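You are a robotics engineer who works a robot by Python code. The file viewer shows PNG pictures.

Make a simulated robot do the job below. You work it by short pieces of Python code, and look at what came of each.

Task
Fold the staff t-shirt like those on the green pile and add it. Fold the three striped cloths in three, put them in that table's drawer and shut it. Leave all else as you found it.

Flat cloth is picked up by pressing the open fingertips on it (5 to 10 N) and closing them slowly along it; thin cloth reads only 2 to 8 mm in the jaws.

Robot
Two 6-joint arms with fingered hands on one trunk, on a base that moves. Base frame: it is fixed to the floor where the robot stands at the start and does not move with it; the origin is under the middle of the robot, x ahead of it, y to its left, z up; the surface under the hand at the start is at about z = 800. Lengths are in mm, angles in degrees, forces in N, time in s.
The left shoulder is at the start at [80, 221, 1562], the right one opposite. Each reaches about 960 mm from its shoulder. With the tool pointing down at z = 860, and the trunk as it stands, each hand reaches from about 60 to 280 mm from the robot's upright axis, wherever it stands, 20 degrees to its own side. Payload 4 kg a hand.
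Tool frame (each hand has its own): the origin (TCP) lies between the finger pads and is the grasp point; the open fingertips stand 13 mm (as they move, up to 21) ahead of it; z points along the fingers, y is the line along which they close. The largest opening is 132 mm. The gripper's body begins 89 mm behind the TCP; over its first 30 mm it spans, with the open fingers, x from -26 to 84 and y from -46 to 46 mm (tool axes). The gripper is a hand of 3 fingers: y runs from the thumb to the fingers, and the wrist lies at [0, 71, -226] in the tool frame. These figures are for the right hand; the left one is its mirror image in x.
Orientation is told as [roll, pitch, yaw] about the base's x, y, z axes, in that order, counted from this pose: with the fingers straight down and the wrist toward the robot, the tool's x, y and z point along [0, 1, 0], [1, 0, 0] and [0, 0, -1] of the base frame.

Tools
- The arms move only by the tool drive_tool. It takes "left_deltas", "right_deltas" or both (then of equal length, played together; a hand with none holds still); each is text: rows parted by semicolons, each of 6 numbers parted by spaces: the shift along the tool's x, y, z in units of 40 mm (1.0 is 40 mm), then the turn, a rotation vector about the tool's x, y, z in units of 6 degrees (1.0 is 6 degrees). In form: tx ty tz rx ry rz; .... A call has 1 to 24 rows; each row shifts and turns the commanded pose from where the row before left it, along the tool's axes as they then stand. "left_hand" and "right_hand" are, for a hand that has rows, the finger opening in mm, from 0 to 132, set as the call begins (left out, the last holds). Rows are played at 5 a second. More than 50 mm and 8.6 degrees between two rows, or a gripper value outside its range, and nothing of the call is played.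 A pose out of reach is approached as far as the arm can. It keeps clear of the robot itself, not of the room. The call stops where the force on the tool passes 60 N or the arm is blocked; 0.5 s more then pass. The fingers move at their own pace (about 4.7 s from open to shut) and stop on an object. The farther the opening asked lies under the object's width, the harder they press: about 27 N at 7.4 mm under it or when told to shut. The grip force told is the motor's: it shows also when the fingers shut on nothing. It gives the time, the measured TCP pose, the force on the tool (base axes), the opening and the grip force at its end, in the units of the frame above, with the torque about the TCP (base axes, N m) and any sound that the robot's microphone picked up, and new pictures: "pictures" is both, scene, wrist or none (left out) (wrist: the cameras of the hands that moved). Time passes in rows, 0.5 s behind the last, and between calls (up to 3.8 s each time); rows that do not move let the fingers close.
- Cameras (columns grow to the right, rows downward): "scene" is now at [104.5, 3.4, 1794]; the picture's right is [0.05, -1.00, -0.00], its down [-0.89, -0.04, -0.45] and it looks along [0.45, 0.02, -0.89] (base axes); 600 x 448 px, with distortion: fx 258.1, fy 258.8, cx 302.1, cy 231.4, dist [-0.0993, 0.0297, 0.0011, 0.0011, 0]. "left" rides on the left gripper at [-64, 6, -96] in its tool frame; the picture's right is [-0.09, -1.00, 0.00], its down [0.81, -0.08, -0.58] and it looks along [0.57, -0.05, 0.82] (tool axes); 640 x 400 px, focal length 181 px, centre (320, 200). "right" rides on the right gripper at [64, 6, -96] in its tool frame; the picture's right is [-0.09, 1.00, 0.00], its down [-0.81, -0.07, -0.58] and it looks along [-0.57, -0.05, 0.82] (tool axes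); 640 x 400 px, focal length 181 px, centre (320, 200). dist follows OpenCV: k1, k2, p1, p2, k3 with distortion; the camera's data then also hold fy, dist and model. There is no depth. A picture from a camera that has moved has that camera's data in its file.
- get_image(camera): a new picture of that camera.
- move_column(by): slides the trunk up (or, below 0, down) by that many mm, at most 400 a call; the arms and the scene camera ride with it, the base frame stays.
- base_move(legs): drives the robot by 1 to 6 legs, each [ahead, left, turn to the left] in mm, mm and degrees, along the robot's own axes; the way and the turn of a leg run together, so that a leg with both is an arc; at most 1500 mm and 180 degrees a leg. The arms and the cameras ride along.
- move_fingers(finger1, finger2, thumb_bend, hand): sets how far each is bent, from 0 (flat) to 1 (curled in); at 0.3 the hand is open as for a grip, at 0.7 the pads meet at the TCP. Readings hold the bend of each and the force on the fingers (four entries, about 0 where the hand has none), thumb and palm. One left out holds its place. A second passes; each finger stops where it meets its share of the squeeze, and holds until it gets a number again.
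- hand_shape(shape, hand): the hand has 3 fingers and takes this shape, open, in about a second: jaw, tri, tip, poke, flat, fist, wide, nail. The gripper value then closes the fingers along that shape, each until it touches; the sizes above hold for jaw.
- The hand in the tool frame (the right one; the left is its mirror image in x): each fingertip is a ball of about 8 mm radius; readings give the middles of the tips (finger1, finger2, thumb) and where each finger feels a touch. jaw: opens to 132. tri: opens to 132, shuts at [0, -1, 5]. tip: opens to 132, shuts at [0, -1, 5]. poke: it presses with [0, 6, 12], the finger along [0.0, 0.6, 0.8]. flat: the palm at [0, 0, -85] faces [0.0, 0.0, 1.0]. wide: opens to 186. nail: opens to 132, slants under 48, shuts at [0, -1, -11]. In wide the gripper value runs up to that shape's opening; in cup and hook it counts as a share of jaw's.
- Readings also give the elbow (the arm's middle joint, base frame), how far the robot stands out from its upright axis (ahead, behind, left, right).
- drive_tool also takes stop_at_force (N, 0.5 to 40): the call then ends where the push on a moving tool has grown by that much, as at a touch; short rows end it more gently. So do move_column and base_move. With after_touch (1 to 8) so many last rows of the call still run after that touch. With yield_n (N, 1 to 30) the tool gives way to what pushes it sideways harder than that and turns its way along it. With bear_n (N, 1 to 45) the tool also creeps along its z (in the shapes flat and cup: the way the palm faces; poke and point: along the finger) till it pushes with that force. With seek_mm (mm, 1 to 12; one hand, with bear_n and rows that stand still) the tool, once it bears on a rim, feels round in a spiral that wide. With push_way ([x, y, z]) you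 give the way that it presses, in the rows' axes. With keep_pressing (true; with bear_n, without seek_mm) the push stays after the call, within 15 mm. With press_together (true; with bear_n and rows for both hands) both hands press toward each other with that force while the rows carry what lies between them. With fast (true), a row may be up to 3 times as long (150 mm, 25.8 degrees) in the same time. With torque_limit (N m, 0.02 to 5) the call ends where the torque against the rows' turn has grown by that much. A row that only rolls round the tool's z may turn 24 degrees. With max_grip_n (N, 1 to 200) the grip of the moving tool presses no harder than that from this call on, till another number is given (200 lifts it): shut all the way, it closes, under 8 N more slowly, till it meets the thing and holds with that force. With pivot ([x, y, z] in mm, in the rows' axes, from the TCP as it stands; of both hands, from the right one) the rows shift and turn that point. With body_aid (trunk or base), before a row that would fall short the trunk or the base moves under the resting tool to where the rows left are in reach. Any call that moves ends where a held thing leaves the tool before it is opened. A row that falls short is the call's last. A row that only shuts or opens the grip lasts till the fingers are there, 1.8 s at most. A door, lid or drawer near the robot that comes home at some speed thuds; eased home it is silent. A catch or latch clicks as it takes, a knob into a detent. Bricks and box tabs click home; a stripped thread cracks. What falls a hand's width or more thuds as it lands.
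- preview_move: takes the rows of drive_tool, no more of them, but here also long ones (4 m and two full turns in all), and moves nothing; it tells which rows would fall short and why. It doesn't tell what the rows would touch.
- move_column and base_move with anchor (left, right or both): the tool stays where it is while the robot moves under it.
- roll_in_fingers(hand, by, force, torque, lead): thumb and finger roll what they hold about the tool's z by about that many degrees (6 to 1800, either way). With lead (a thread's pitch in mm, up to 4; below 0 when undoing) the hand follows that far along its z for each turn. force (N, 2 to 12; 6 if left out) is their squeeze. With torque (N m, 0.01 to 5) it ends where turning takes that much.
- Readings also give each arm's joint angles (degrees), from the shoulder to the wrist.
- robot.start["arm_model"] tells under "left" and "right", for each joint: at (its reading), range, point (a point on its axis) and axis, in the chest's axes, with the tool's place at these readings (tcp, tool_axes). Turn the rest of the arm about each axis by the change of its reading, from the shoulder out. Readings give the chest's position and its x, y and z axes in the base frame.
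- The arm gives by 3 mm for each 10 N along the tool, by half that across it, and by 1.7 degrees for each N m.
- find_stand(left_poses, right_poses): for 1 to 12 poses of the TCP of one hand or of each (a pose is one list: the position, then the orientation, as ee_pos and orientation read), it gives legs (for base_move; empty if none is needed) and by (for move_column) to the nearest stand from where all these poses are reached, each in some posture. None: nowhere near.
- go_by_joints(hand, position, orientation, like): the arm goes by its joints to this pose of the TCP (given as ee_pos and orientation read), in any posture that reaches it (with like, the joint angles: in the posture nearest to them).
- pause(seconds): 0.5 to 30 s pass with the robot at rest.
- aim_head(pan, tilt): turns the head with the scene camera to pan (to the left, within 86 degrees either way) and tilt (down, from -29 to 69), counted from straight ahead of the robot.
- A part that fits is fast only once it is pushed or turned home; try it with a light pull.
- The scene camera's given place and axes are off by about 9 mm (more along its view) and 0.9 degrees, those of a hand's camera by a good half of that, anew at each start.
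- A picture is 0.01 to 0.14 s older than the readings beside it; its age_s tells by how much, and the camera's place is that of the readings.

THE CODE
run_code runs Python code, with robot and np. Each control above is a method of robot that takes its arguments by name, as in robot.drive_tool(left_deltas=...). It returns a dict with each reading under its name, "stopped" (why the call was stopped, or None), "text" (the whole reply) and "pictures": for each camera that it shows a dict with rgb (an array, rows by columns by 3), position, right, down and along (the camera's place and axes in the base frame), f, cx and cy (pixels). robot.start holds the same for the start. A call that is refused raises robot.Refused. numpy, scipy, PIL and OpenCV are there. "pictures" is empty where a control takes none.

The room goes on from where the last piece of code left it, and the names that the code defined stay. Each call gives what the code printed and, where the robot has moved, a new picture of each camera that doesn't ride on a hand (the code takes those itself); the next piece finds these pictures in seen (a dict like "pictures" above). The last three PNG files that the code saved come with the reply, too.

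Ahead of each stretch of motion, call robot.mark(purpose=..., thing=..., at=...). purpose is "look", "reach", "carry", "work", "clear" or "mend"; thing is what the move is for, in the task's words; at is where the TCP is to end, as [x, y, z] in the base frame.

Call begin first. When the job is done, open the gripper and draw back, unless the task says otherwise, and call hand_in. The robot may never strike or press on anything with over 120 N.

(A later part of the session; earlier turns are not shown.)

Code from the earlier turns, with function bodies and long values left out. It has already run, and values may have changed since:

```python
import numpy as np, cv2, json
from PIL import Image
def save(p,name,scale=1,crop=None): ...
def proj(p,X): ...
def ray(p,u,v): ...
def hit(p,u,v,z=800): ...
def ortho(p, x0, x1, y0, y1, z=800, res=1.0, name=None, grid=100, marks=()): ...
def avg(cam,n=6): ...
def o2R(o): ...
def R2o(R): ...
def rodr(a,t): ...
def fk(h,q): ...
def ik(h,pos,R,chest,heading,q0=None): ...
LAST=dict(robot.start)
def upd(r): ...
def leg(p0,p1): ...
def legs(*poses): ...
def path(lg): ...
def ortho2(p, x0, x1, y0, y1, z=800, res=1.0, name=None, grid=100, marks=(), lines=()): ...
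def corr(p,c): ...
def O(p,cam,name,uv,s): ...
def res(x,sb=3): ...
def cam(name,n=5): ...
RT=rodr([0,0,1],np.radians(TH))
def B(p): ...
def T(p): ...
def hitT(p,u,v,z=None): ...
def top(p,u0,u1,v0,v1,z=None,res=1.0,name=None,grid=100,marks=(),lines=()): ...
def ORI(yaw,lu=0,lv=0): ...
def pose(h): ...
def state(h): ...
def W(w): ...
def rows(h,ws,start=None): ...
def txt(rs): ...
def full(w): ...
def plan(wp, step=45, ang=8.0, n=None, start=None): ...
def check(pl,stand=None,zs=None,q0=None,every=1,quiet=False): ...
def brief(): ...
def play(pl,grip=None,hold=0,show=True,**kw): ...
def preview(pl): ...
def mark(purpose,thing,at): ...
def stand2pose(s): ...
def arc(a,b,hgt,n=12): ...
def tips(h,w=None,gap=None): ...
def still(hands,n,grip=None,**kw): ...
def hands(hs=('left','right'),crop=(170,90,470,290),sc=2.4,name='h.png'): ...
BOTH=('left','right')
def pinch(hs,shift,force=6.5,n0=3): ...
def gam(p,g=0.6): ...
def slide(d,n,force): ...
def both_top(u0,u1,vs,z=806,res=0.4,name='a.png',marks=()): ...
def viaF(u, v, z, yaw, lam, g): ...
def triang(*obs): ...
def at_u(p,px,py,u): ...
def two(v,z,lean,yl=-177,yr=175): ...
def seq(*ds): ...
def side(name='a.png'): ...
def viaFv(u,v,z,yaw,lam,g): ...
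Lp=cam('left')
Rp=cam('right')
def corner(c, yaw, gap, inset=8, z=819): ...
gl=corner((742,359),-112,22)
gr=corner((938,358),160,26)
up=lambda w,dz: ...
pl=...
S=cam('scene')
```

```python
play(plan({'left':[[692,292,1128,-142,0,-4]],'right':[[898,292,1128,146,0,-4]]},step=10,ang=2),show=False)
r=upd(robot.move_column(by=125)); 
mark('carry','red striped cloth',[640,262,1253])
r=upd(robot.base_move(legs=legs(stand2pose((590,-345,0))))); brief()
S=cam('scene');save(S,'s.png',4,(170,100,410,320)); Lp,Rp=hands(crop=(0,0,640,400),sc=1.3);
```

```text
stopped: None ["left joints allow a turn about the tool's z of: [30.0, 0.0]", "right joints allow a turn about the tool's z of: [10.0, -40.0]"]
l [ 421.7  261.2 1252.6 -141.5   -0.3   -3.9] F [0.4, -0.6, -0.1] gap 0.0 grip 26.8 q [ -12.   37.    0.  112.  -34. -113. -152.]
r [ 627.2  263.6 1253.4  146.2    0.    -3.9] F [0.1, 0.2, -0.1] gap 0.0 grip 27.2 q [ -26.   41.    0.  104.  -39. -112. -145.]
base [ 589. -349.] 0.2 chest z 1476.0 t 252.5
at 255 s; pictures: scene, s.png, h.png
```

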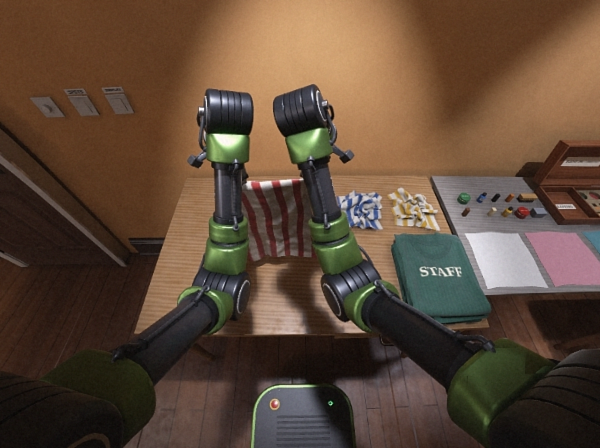

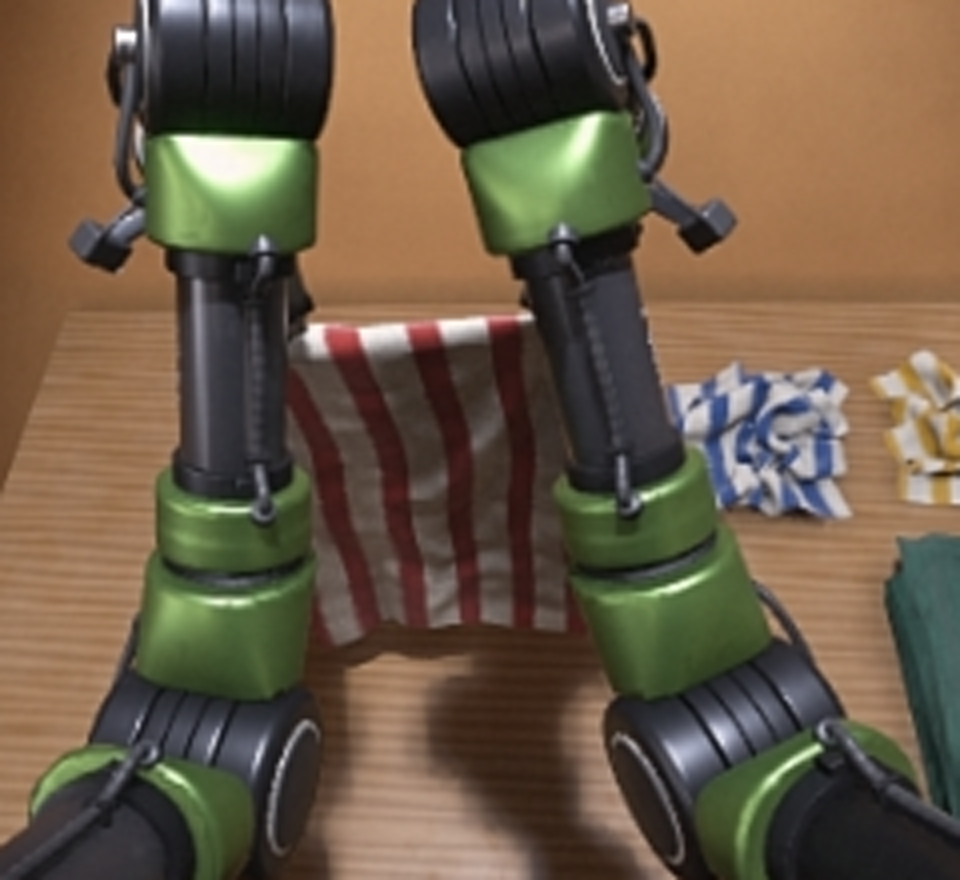

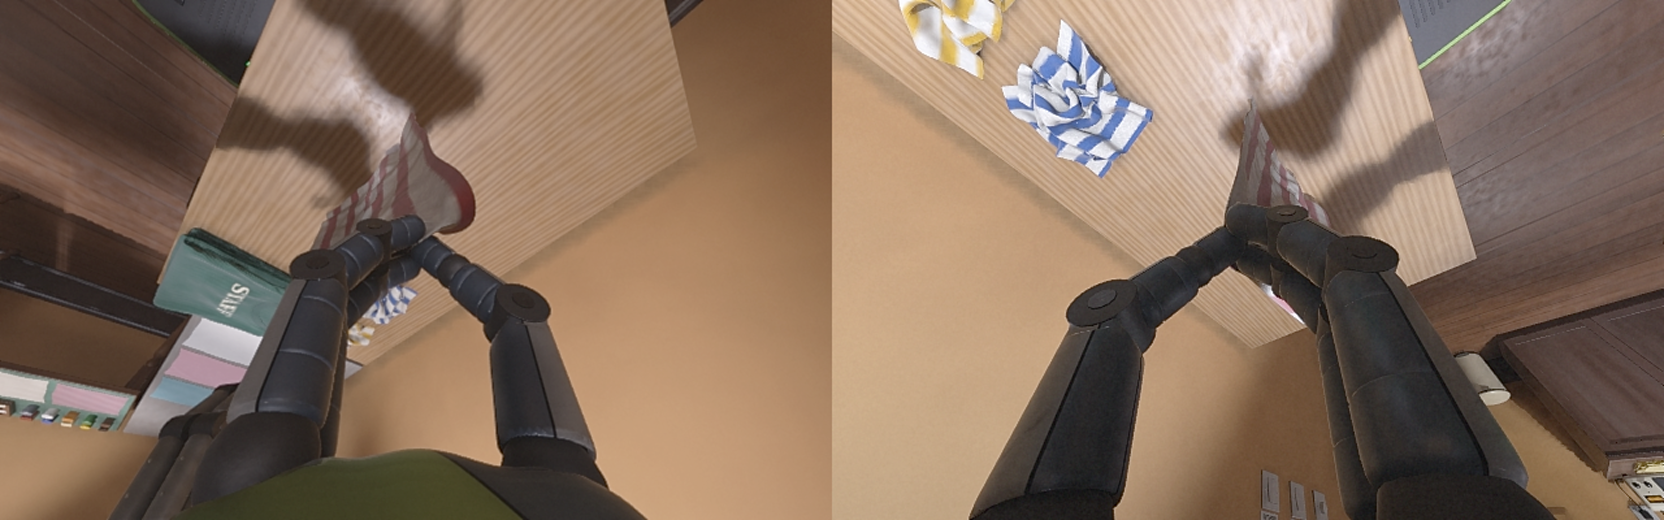

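```python
def at_v(p,px,py,v):
    o=T(p['position']); d=ray(p,px,py)@RT; return o+d*(v-o[1])/d[1]
def onplane(p,v,u0,u1,z0,z1,res=0.6,name='s.png',grid=50):
    us=np.arange(u0,u1,res); zs=np.arange(z1,z0,-res); U,Zz=np.meshgrid(us,zs)
    uv=proj(p,B(np.stack([U,np.full_like(U,v),Zz],-1))).astype(np.float32)
    im=cv2.remap(p['rgb'],uv[...,0],uv[...,1],cv2.INTER_CUBIC); ov=im.copy()
    for u in np.arange(np.ceil(u0/grid)*grid,u1,grid):
        c=int((u-u0)/res); cv2.line(ov,(c,0),(c,im.shape[0]),(255,255,255),1)
        for I in(im,ov): cv2.putText(I,str(int(u)),(c+2,12),0,0.45,(255,255,0),1)
    for z in np.arange(np.ceil(z0/grid)*grid,z1,grid):
        r_=int((z1-z)/res); cv2.line(ov,(0,r_),(im.shape[1],r_),(255,255,255),1)
        for I in(im,ov): cv2.putText(I,str(int(z)),(2,r_-2),0,0.45,(255,255,0),1)
    Image.fromarray(cv2.addWeighted(im,.75,ov,.25,0)).save(name)
onplane(gam(S,.7),256,330,740,780,1290)
print(triang((Lp,413/1.3,113/1.3),(S,170+335/4,100+650/4)))
save(gam(Lp,.7),'l.png',5,(220,60,400,220));save(gam(Rp,.7),'r.png',5,(270,50,450,260))
```

```text
[404.14 262.59 817.46]
at 255 s; pictures: s.png, l.png, r.png
```

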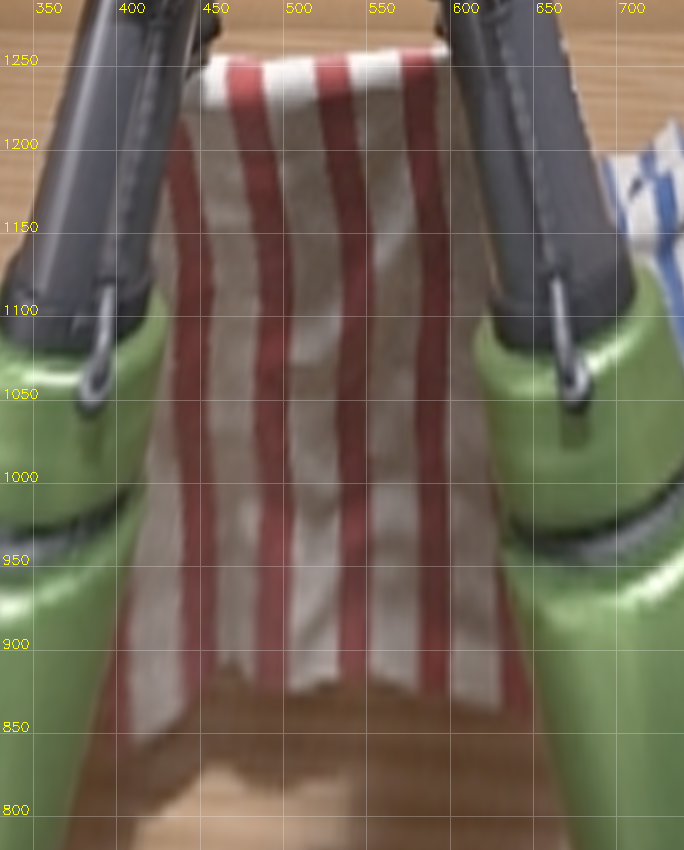

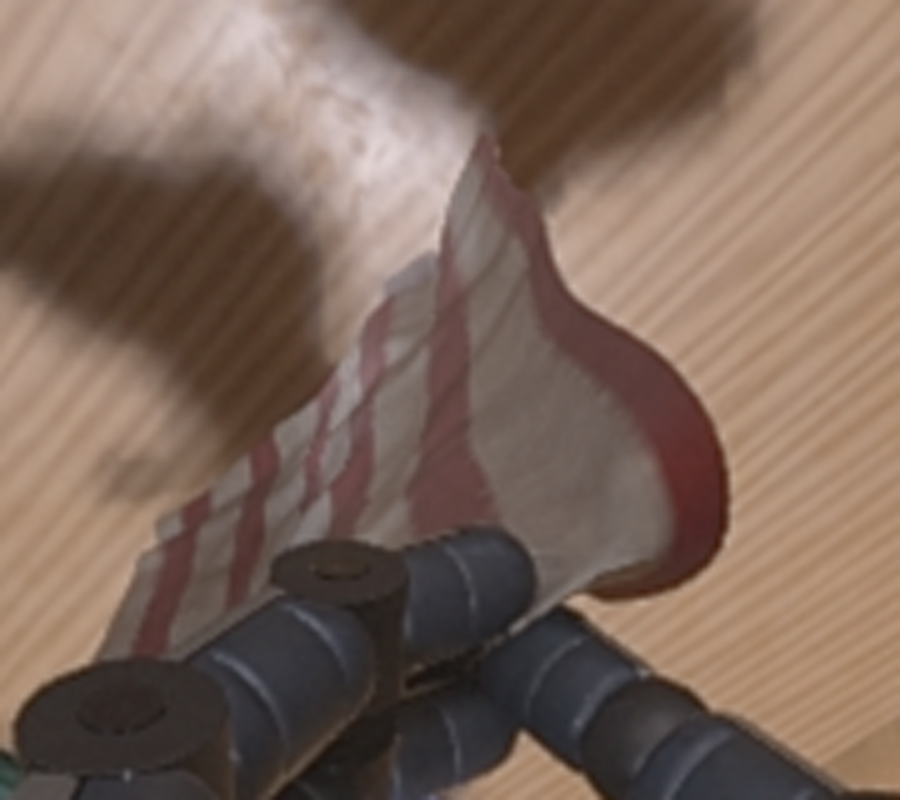

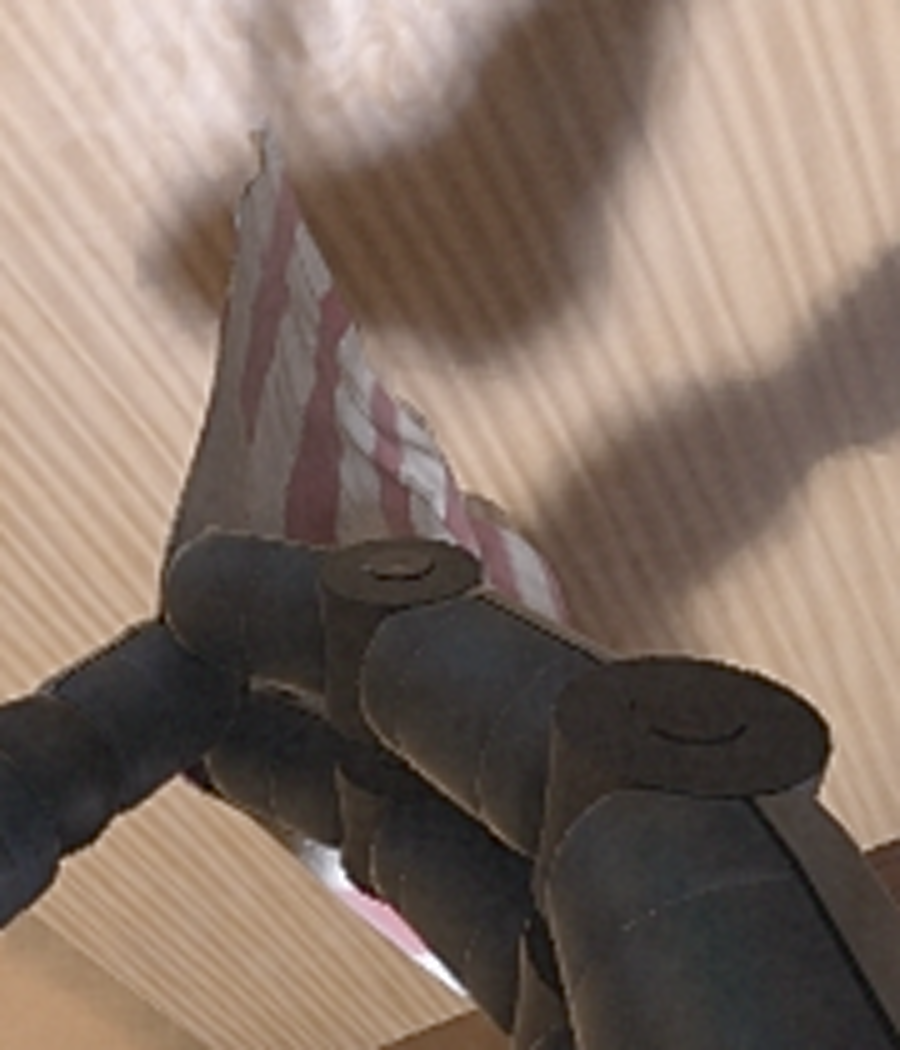

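```python
def pair(uc,sep,v,z,yl,yr,lean=0,dv=0,dz=0): return {'left':[uc-sep/2,v-dv/2,z-dz/2,yl,0,lean],'right':[uc+sep/2,v+dv/2,z+dz/2,yr,0,lean]}
UC=560
pl=plan(seq(pair(545,206,350,1245,-140,148,-4),pair(UC,207,385,1212,-138,150,-4),pair(UC,207,300,1180,-136,150,-4),pair(UC,207,180,1060,-132,152,-3),pair(UC,207,70,950,-128,154,0)),step=28); check(pl,every=4); preview(pl)
```

```text
l [ 426.  288. 1252. -141.   -0.   -4.] [ -12.   40.    0.  105.  -33. -110. -149.] e0 elbow [ 422.   -4. 1214.]
l [ 455.  381. 1221. -138.    0.   -4.] [ -13.   48.    0.   80.  -33.  -97. -138.] e0 elbow [ 435.   30. 1257.]
l [ 456.  296. 1178. -136.    0.   -4.] [ -16.   34.    0.   99.  -36. -104. -138.] e0 elbow [ 432.  -33. 1190.]
l [ 456.  219. 1104. -133.    0.   -3.] [ -19.   19.    0.  110.  -38. -103. -132.] e0 elbow [ 417. -115. 1136.]
l [ 456.  146. 1026. -131.    0.   -2.] [ -22.    5.    0.  115.  -39. -100. -123.] e0 elbow [ 393. -200. 1107.]
l [ 456.   70.  950. -128.    0.   -0.] [ -27.   -7.    0.  116.  -39.  -97. -111.] e0 elbow [ 363. -274. 1100.]
left worst 0.0 maxdq 7 elbow zmin 1100
r [ 632.  289. 1253.  146.    0.   -4.] [ -24.   43.    0.   98.  -37. -109. -144.] e0 elbow [ 692.   -6. 1230.]
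r [ 662.  381. 1221.  150.    0.   -4.] [ -17.   49.    0.   79.  -30.  -94. -143.] e0 elbow [ 714.   27. 1259.]
r [ 664.  296. 1178.  150.    0.   -4.] [ -20.   35.    0.   99.  -31. -100. -144.] e0 elbow [ 723.  -37. 1190.]
r [ 664.  219. 1104.  151.    0.   -3.] [ -23.   19.    0.  110.  -32.  -98. -141.] e0 elbow [ 744. -120. 1135.]
r [ 664.  146. 1026.  153.    0.   -2.] [ -27.    5.    0.  116.  -33.  -92. -135.] e0 elbow [ 776. -204. 1106.]
r [664.  70. 950. 154.   0.  -0.] [ -33.   -8.    0.  117.  -33.  -86. -126.] e0 elbow [ 814. -276. 1100.]
right worst 0.0 maxdq 6 elbow zmin 1100
every row is in reach
left fingertips at the last pose, as now bent (base frame): [[575.0, -323.0, 944.0], [591.0, -305.0, 946.0], [576.0, -307.0, 946.0]]
right fingertips at the last pose, as now bent (base frame): [[796.0, -334.0, 946.0], [774.0, -324.0, 944.0], [790.0, -320.0, 947.0]]
at 259 s; pictures: scene
```

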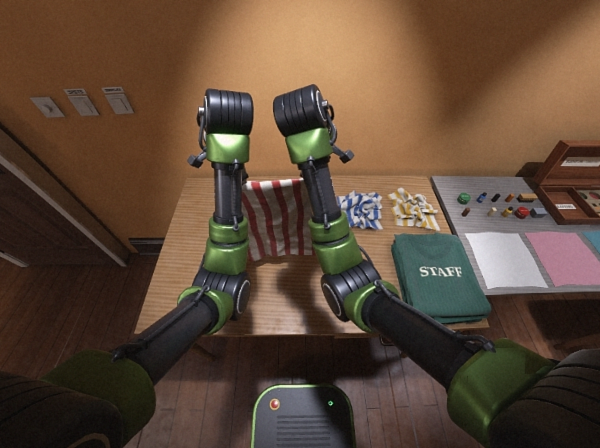

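```python
pl=plan(seq(pair(548,206,360,1255,-140,148,-4),pair(UC,207,400,1252,-138,150,-4),pair(UC,207,295,1180,-136,150,-4),pair(UC,207,178,1062,-132,152,-3),pair(UC,207,68,952,-128,154,0)),step=28); check(pl,quiet=True)
mark('work','red striped cloth, lay out',[663,68,952])
play(pl)
S=cam('scene');top(S,300,850,-50,450,z=801,res=0.6,name='c.png',grid=50); Lp,Rp=hands(crop=(0,0,640,400),sc=1.3);
```

```text
left worst 0.0 maxdq 8 elbow zmin 1100
right worst 0.0 maxdq 6 elbow zmin 1100
stopped: None ["left joints allow a turn about the tool's z of: [60.0, -20.0]", "right joints allow a turn about the tool's z of: [40.0, -40.0]"]
l [ 458.4   68.   952.  -128.    -0.2    0.1] F [0.3, 0.5, -0.7] gap 0.0 grip 26.8 q [ -26.   -7.    0.  117.  -39.  -98. -111.]
r [665.7  68.2 951.4 154.    0.1  -0. ] F [0.2, 0.2, 0.5] gap 0.0 grip 26.9 q [ -33.   -8.    0.  117.  -34.  -87. -126.]
base [ 589. -349.] 0.2 chest z 1476.0 t 264.2
at 267 s; pictures: scene, c.png, h.png
```

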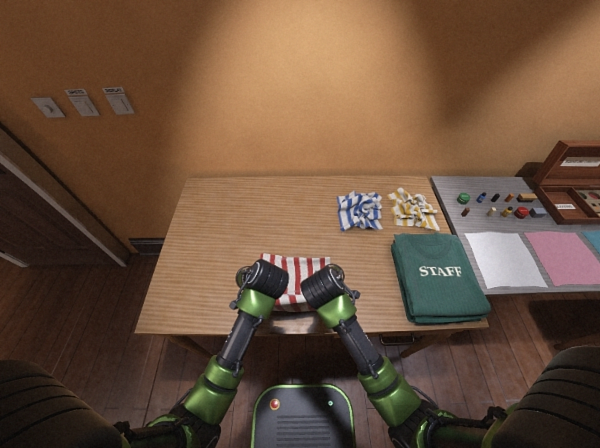

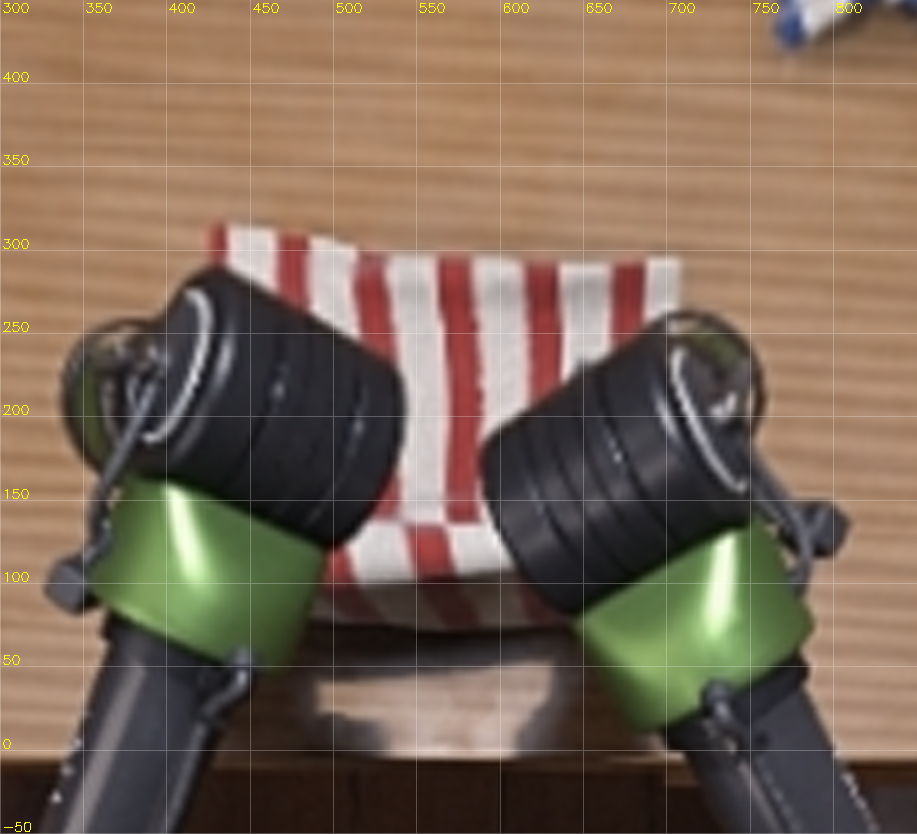

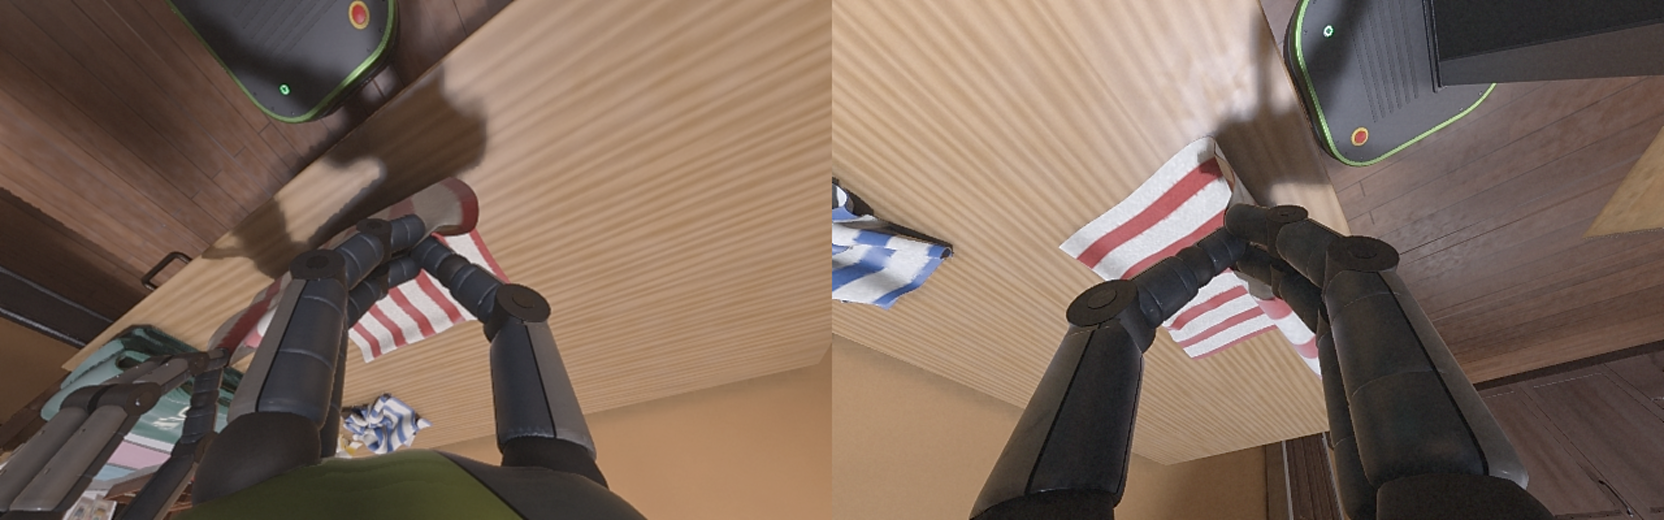

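```python
pl=plan({'left':[[458,42,926,-126],[458,80,886,-120],[459,143,822,-115]],'right':[[666,33,917,155],[666,68,880,158],[666,124,822,160]]},step=20); check(pl,quiet=True); preview(pl)
mark('work','red striped cloth, first fold',[666,124,822])
play(pl)
Lp,Rp=hands(crop=(120,60,520,340),sc=2)
top(Lp,380,580,0,330,z=803,res=0.4,name='/tmp/a.png',grid=50);top(Rp,560,760,0,330,z=803,res=0.4,name='/tmp/b.png',grid=50);side()
```

```text
left worst 0.0 maxdq 5 elbow zmin 1100
right worst 0.0 maxdq 4 elbow zmin 1100
every row is in reach
left fingertips at the last pose, as now bent (base frame): [[583.0, -250.0, 816.0], [594.0, -229.0, 818.0], [581.0, -235.0, 818.0]]
right fingertips at the last pose, as now bent (base frame): [[801.0, -279.0, 819.0], [778.0, -271.0, 816.0], [794.0, -266.0, 819.0]]
stopped: None ["left joints allow a turn about the tool's z of: [70.0, -60.0]", "right joints allow a turn about the tool's z of: [40.0, -30.0]"]
l [ 457.9  142.8  822.7 -115.3    0.3   -0.1] F [0.6, -0.6, -0.6] gap 0.0 grip 26.8 q [-22.   5.   0.  82. -40. -86. -90.]
r [665.9 124.2 822.4 160.1  -0.1  -0.1] F [-0.4, 1.1, 1.7] gap 0.0 grip 26.9 q [ -28.   -2.    0.   90.  -33.  -62. -124.]
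base [ 589. -349.] 0.2 chest z 1476.0 t 273.4
at 274 s; pictures: scene, a.png, b.png, a.png
```

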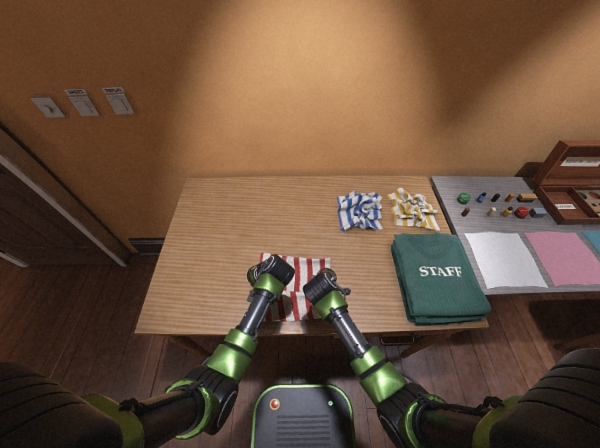

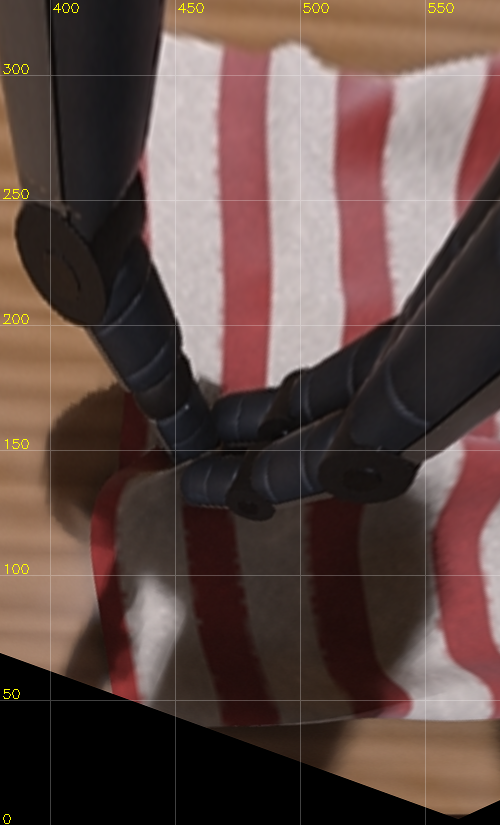

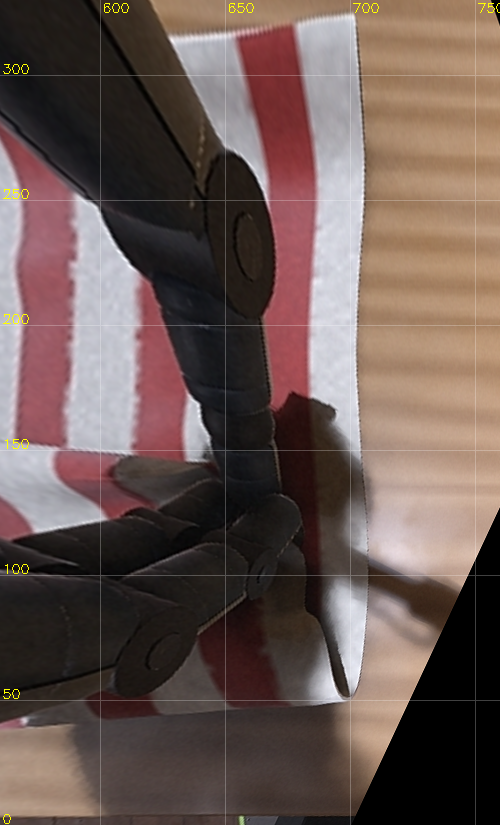

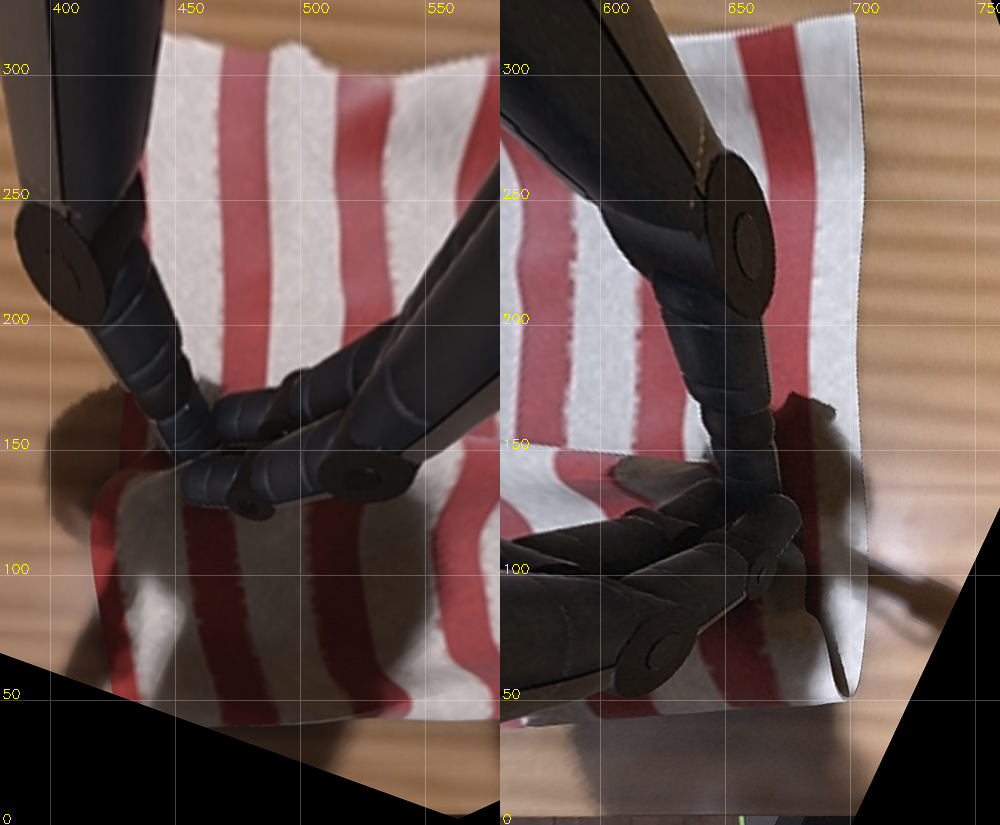

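```python
play(plan({'left':[[472,153,823,-115]],'right':[[682,138,823,160]]},step=8),show=False)
mark('clear','red striped cloth',[690,170,870])
still(BOTH,5,grip=36); hands(name='h1.png')
mark('reach','red striped cloth, far corners',[680,295,880])
pl=plan({'left':[[470,156,858,-118],[455,285,885,-135]],'right':[[684,142,858,157],[678,290,885,135]]},step=35); check(pl,quiet=True); preview(pl)
play(pl,grip={'left':26,'right':26})
Lp,Rp=cam('left'),cam('right')
top(Lp,380,600,0,380,z=802,res=0.4,name='/tmp/a.png',grid=25);top(Rp,540,760,0,380,z=802,res=0.4,name='/tmp/b.png',grid=25)
import shutil
def pairtop(p1,b1,p2,b2,z=802,res=0.4,grid=25,m1=(),m2=()):
    ims=[]
    for p,b,m in((p1,b1,m1),(p2,b2,m2)):
        import io; buf=io.BytesIO(); buf.name='x.png'
        top(gam(p,.8),*b,z=z,res=res,name=buf,grid=grid,marks=m); buf.seek(0); ims.append(np.array(Image.open(buf)))
    Image.fromarray(np.hstack(ims)).save('a.png')
pairtop(Lp,(380,600,0,380),Rp,(540,760,0,380)); hands(crop=(0,0,640,400),sc=1.3);
```

```text
stopped: None ["left joints allow a turn about the tool's z of: [70.0, -60.0]", "right joints allow a turn about the tool's z of: [40.0, -30.0]"]
stopped: None ['left_mean force: [0.09, 0.02, 0.3]', 'right_mean force: [-0.24, -0.52, -0.09]']
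left worst 0.0 maxdq 7 elbow zmin 1109
right worst 0.0 maxdq 10 elbow zmin 1101
every row is in reach
left fingertips at the last pose, as now bent (base frame): [[600.0, -123.0, 880.0], [618.0, -107.0, 880.0], [574.0, -74.0, 880.0]]
right fingertips at the last pose, as now bent (base frame): [[804.0, -133.0, 880.0], [789.0, -115.0, 880.0], [837.0, -90.0, 881.0]]
stopped: None ["left joints allow a turn about the tool's z of: [40.0, -100.0]", "right joints allow a turn about the tool's z of: [70.0, -50.0]"]
l [ 454.6  285.4  884.2 -134.9   -0.4    0.2] F [-0.3, -0.7, -0.1] gap 25.7 grip 0.0 q [ -15.   22.    0.   69.  -36.  -72. -114.]
r [678.9 290.5 885.5 134.5   0.3   0.4] F [0.1, 0.1, 0.4] gap 26.4 grip 0.1 q [ -20.   25.    0.   64.  -37.  -74. -109.]
base [ 589. -349.] 0.2 chest z 1476.0 t 281.5
at 282 s; pictures: scene, b.png, a.png, h.png
```

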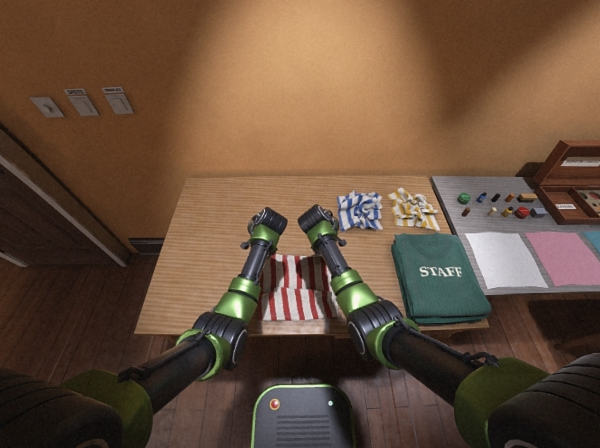

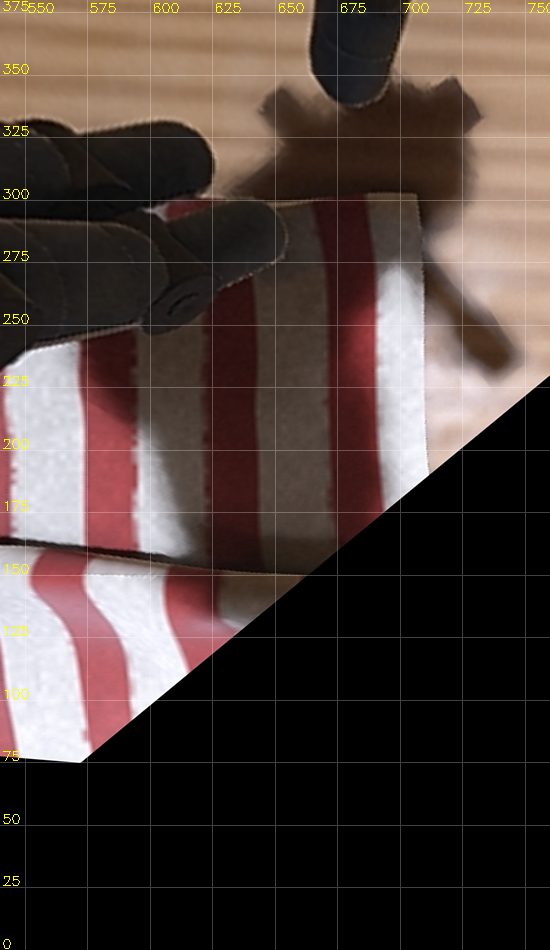

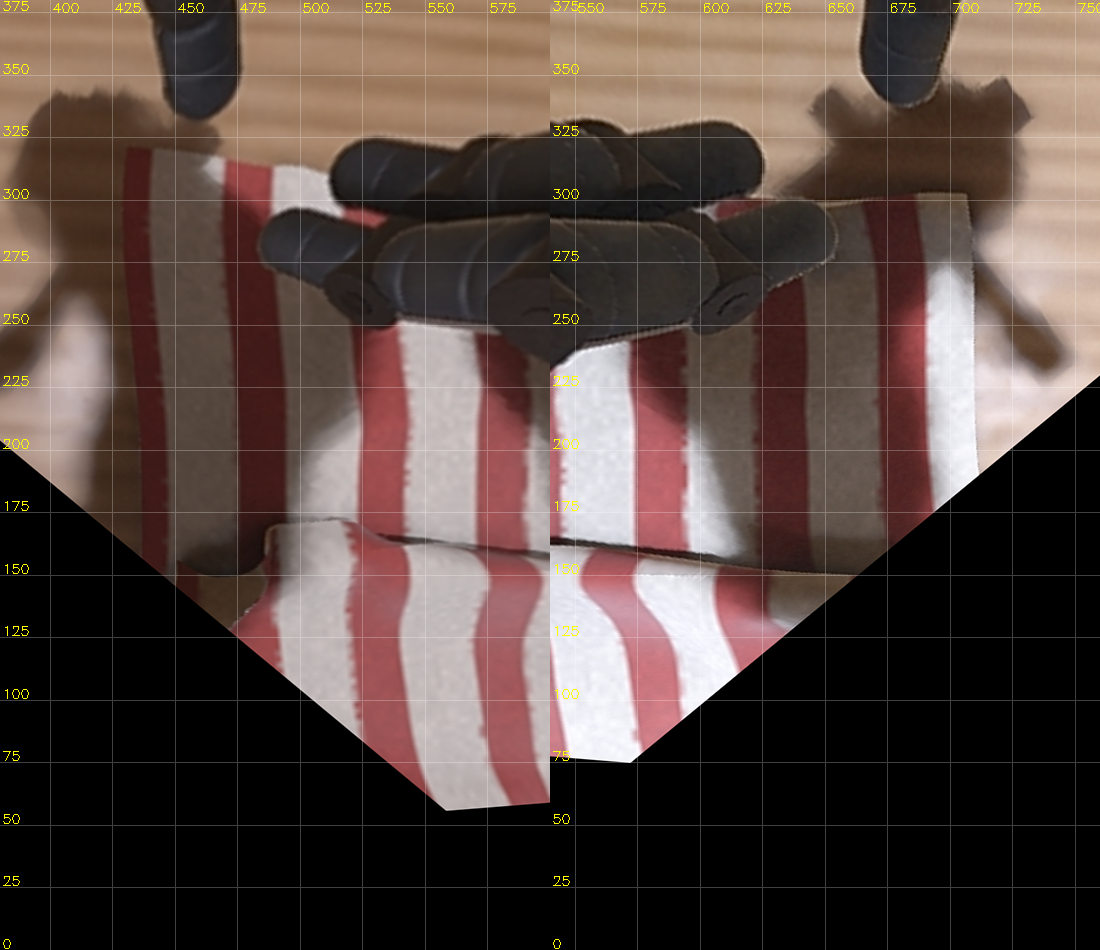

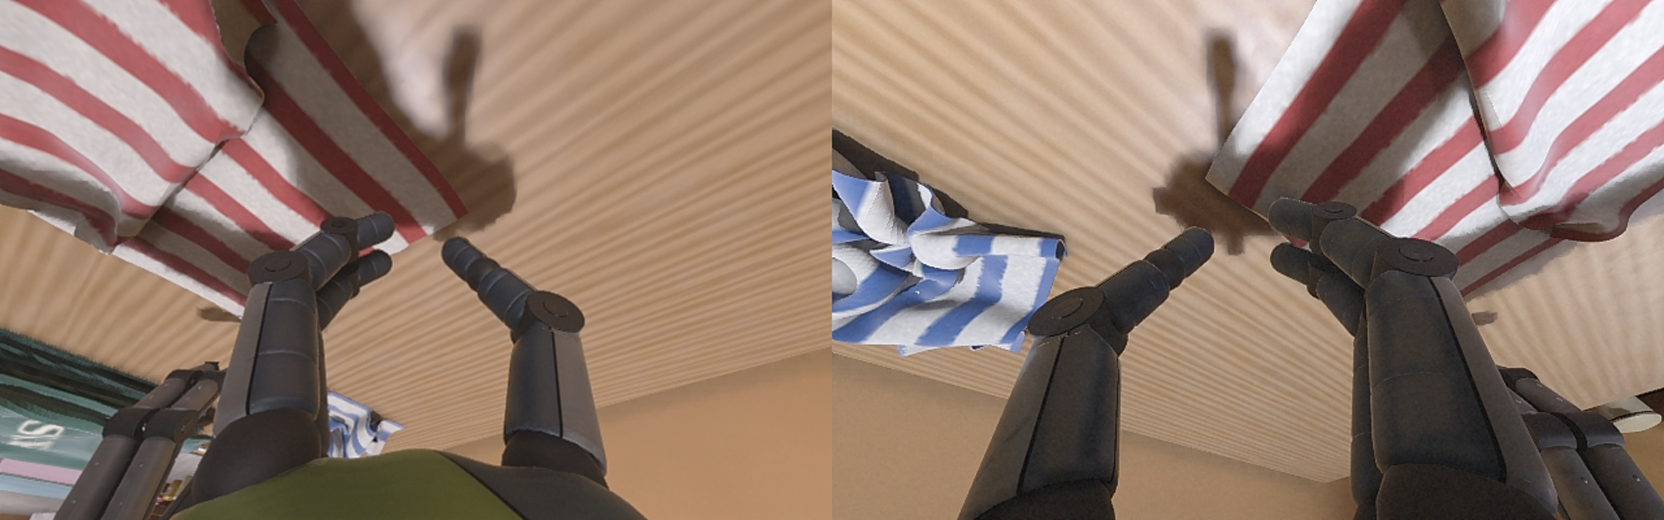

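```python
gl=corner((432,320),-148,18,inset=6); gr=corner((705,302),148,18,inset=6); print(tips('left',gl,18),tips('right',gr,18))
pl=plan({'left':[up(gl,25),gl],'right':[up(gr,25),gr]},step=25); check(pl,quiet=True)
play(pl,grip={'left':18,'right':18},show=False)
pinch(BOTH,{'left':0,'right':0},force=7,n0=5)
hands();
```

```text
[[463.64 292.01 814.3 ]
 [443.29 279.3  814.3 ]
 [435.18 314.91 815.3 ]] [[693.71 261.3  814.3 ]
 [673.36 274.01 814.3 ]
 [701.82 296.91 815.3 ]]
left worst 0.0 maxdq 6 elbow zmin 1145
right worst 0.0 maxdq 5 elbow zmin 1143
stopped: None ["left joints allow a turn about the tool's z of: [30.0, -50.0]", "right joints allow a turn about the tool's z of: [50.0, -40.0]"]
stopped: None ['left_mean force: [-0.66, -0.79, 5.62]', 'right_mean force: [0.69, -0.86, 5.22]']
None
l [ 445.2  300.4  814.8 -147.9    0.2   -0.2] F [2.0, 0.2, 6.1] gap 0.0 grip 26.7 q [ -13.   25.    0.   52.  -35.  -52. -119.]
r [691.3 282.9 814.2 148.3  -0.   -0.4] F [-1.3, -0.3, 7.2] gap 0.0 grip 27.0 q [ -18.   23.    0.   55.  -37.  -55. -115.]
base [ 589. -349.] 0.2 chest z 1476.0 t 287.6
[[-11.2, 4.5, 5.7], [12.3, -0.3, 4.0], [-0.8, 1.2, 2.1]]
[[11.5, 0.3, 4.1], [-12.4, 0.9, 2.8], [0.2, 0.0, 0.4]]
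at 288 s; pictures: scene, h.png
```

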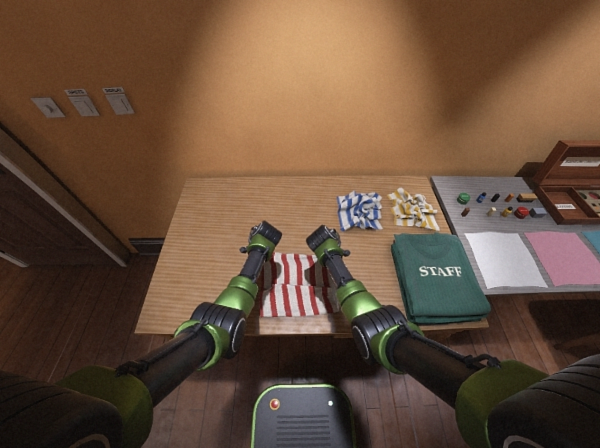

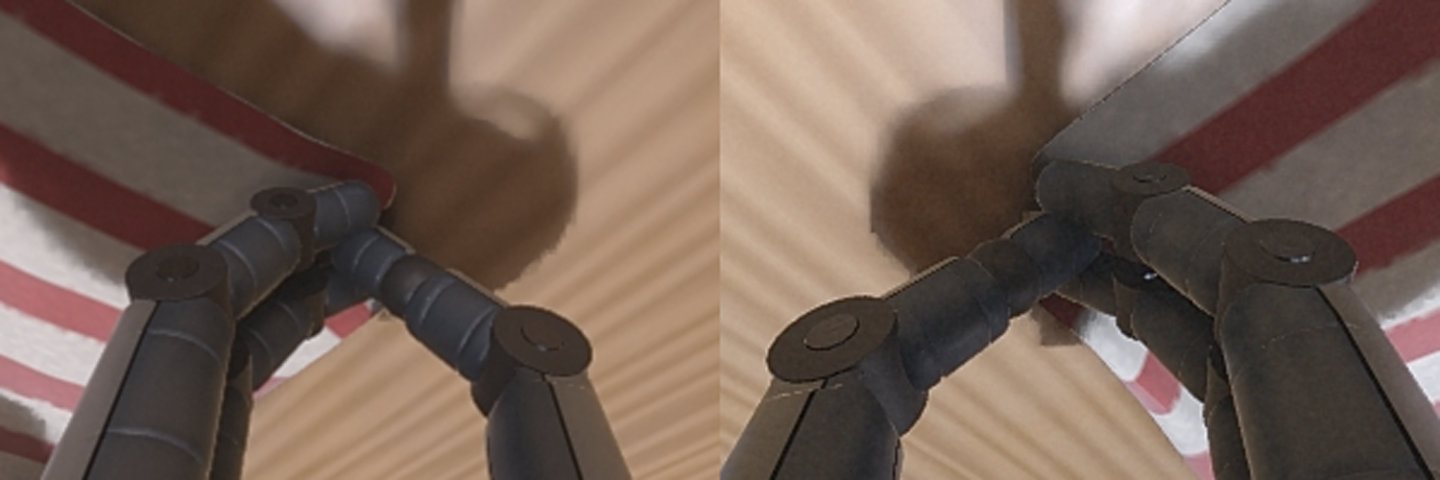

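```python
mark('work','red striped cloth, second fold',[695,95,826])
play(plan({'left':[[446,272,842,-152,0,-2]],'right':[[691,256,842,152,0,-2]]},step=20))
if min(LAST['left_gripper_force'],LAST['right_gripper_force'])>15:
    pl=plan({'left':[[449,225,885,-162,0,-7],[452,170,892,-174,0,-14],[456,98,828,-186,0,-25]],'right':[[693,215,880,162,0,-7],[696,165,886,174,0,-14],[700,98,828,186,0,-25]]},step=20,ang=6); check(pl,every=4); preview(pl)
hands(crop=(120,60,520,340),sc=2);
```

```text
stopped: None ["left joints allow a turn about the tool's z of: [30.0, -100.0]", "right joints allow a turn about the tool's z of: [110.0, -30.0]"]
l [ 444.8  271.3  838.6 -151.9   -0.2   -1.8] F [1.2, 0.5, 0.2] gap 0.0 grip 27.4 q [ -13.   16.    0.   70.  -31.  -56. -128.]
r [691.7 254.9 838.  151.9   0.1  -1.9] F [0.4, 0.6, 0.0] gap 0.0 grip 26.8 q [ -18.   15.    0.   71.  -34.  -59. -122.]
base [ 589. -349.] 0.2 chest z 1475.9 t 288.6
l [ 446.  262.  855. -154.   -0.   -3.] [ -14.   14.    0.   75.  -30.  -57. -131.] e0 elbow [ 398. -145. 1122.]
l [ 450.  200.  890. -168.    0.  -10.] [ -15.   -1.    0.   97.  -25.  -52. -144.] e0 elbow [ 376. -240. 1101.]
l [ 454.  130.  874. -181.    0.  -20.] [ -18.  -17.    0.  106.  -28.  -34. -148.] e0 elbow [ 346. -337. 1106.]
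l [ 456.   98.  828. -186.    0.  -25.] [ -21.  -22.    0.   99.  -49.  -20. -128.] e0 elbow [ 331. -365. 1114.]
left worst 0.0 maxdq 10 elbow zmin 1099
r [692. 247. 852. 154.   0.  -3.] [ -19.   13.    0.   75.  -32.  -59. -125.] e0 elbow [ 771. -151. 1120.]
r [694. 192. 884. 168.   0. -10.] [ -20.   -1.    0.   96.  -29.  -53. -138.] e0 elbow [ 799. -238. 1101.]
r [698. 128. 869. 181.   0. -20.] [ -23.  -16.    0.  104.  -35.  -36. -139.] e0 elbow [ 836. -327. 1105.]
r [700.  98. 828. 186.   0. -25.] [ -26.  -21.    0.   98.  -55.  -25. -120.] e0 elbow [ 853. -353. 1112.]
right worst 0.0 maxdq 9 elbow zmin 1099
every row is in reach
left fingertips at the last pose, as now bent (base frame): [[567.0, -282.0, 821.0], [590.0, -285.0, 821.0], [579.0, -279.0, 825.0]]
right fingertips at the last pose, as now bent (base frame): [[836.0, -299.0, 825.0], [812.0, -299.0, 825.0], [824.0, -300.0, 827.0]]
at 290 s; pictures: scene, h.png
```

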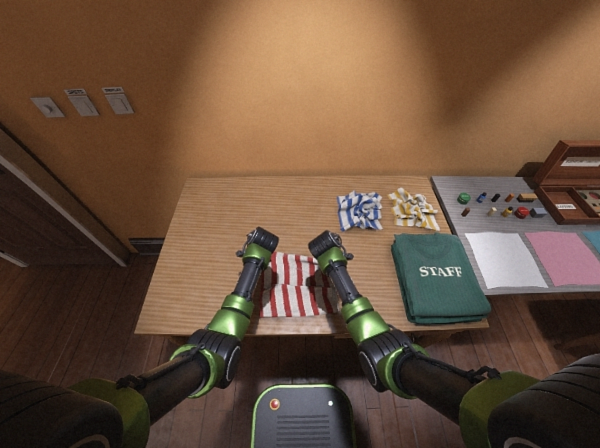

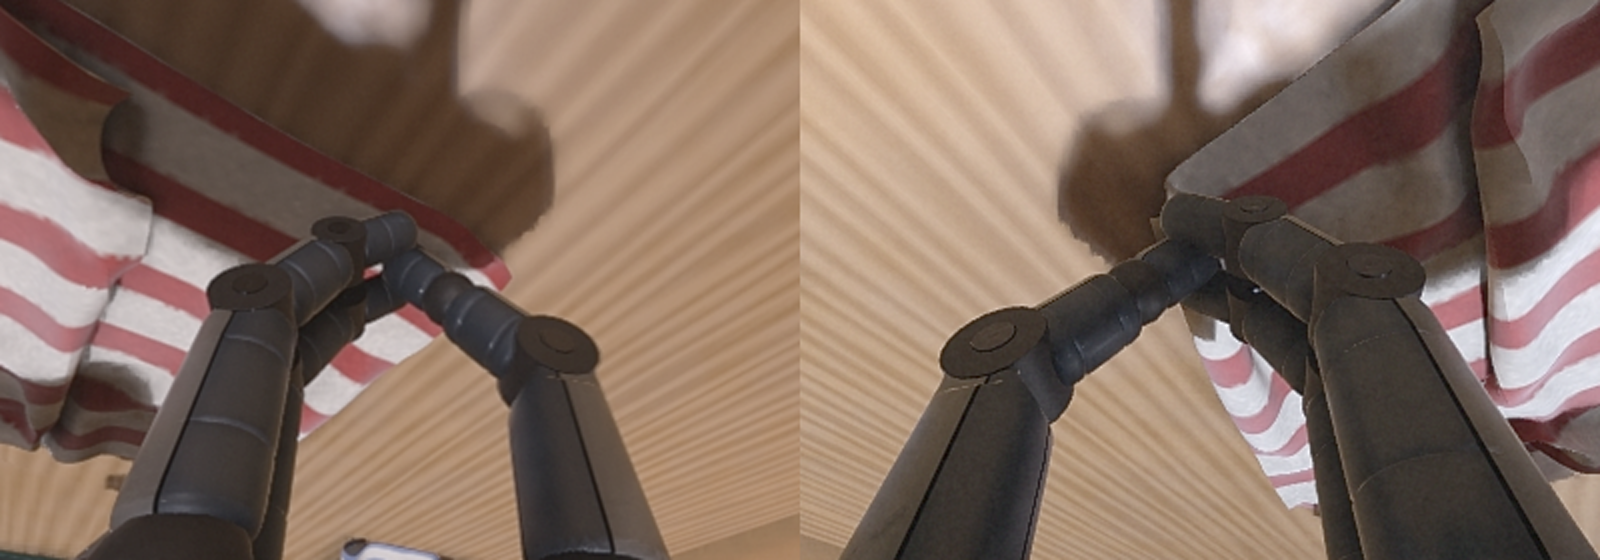

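```python
Lp,Rp=cam('left'),cam('right'); S=cam('scene')
pairtop(Lp,(380,600,120,380),S,(400,760,20,380),res=0.4,grid=25) if False else None
top(gam(Lp,.8),380,600,120,380,z=802,res=0.3,name='a.png',grid=25); top(S,380,780,0,380,z=802,res=0.45,name='c.png',grid=50); save(gam(Rp,.6),'r.png',5,(240,100,440,320))
```

```text
at 290 s; pictures: a.png, c.png, r.png
```

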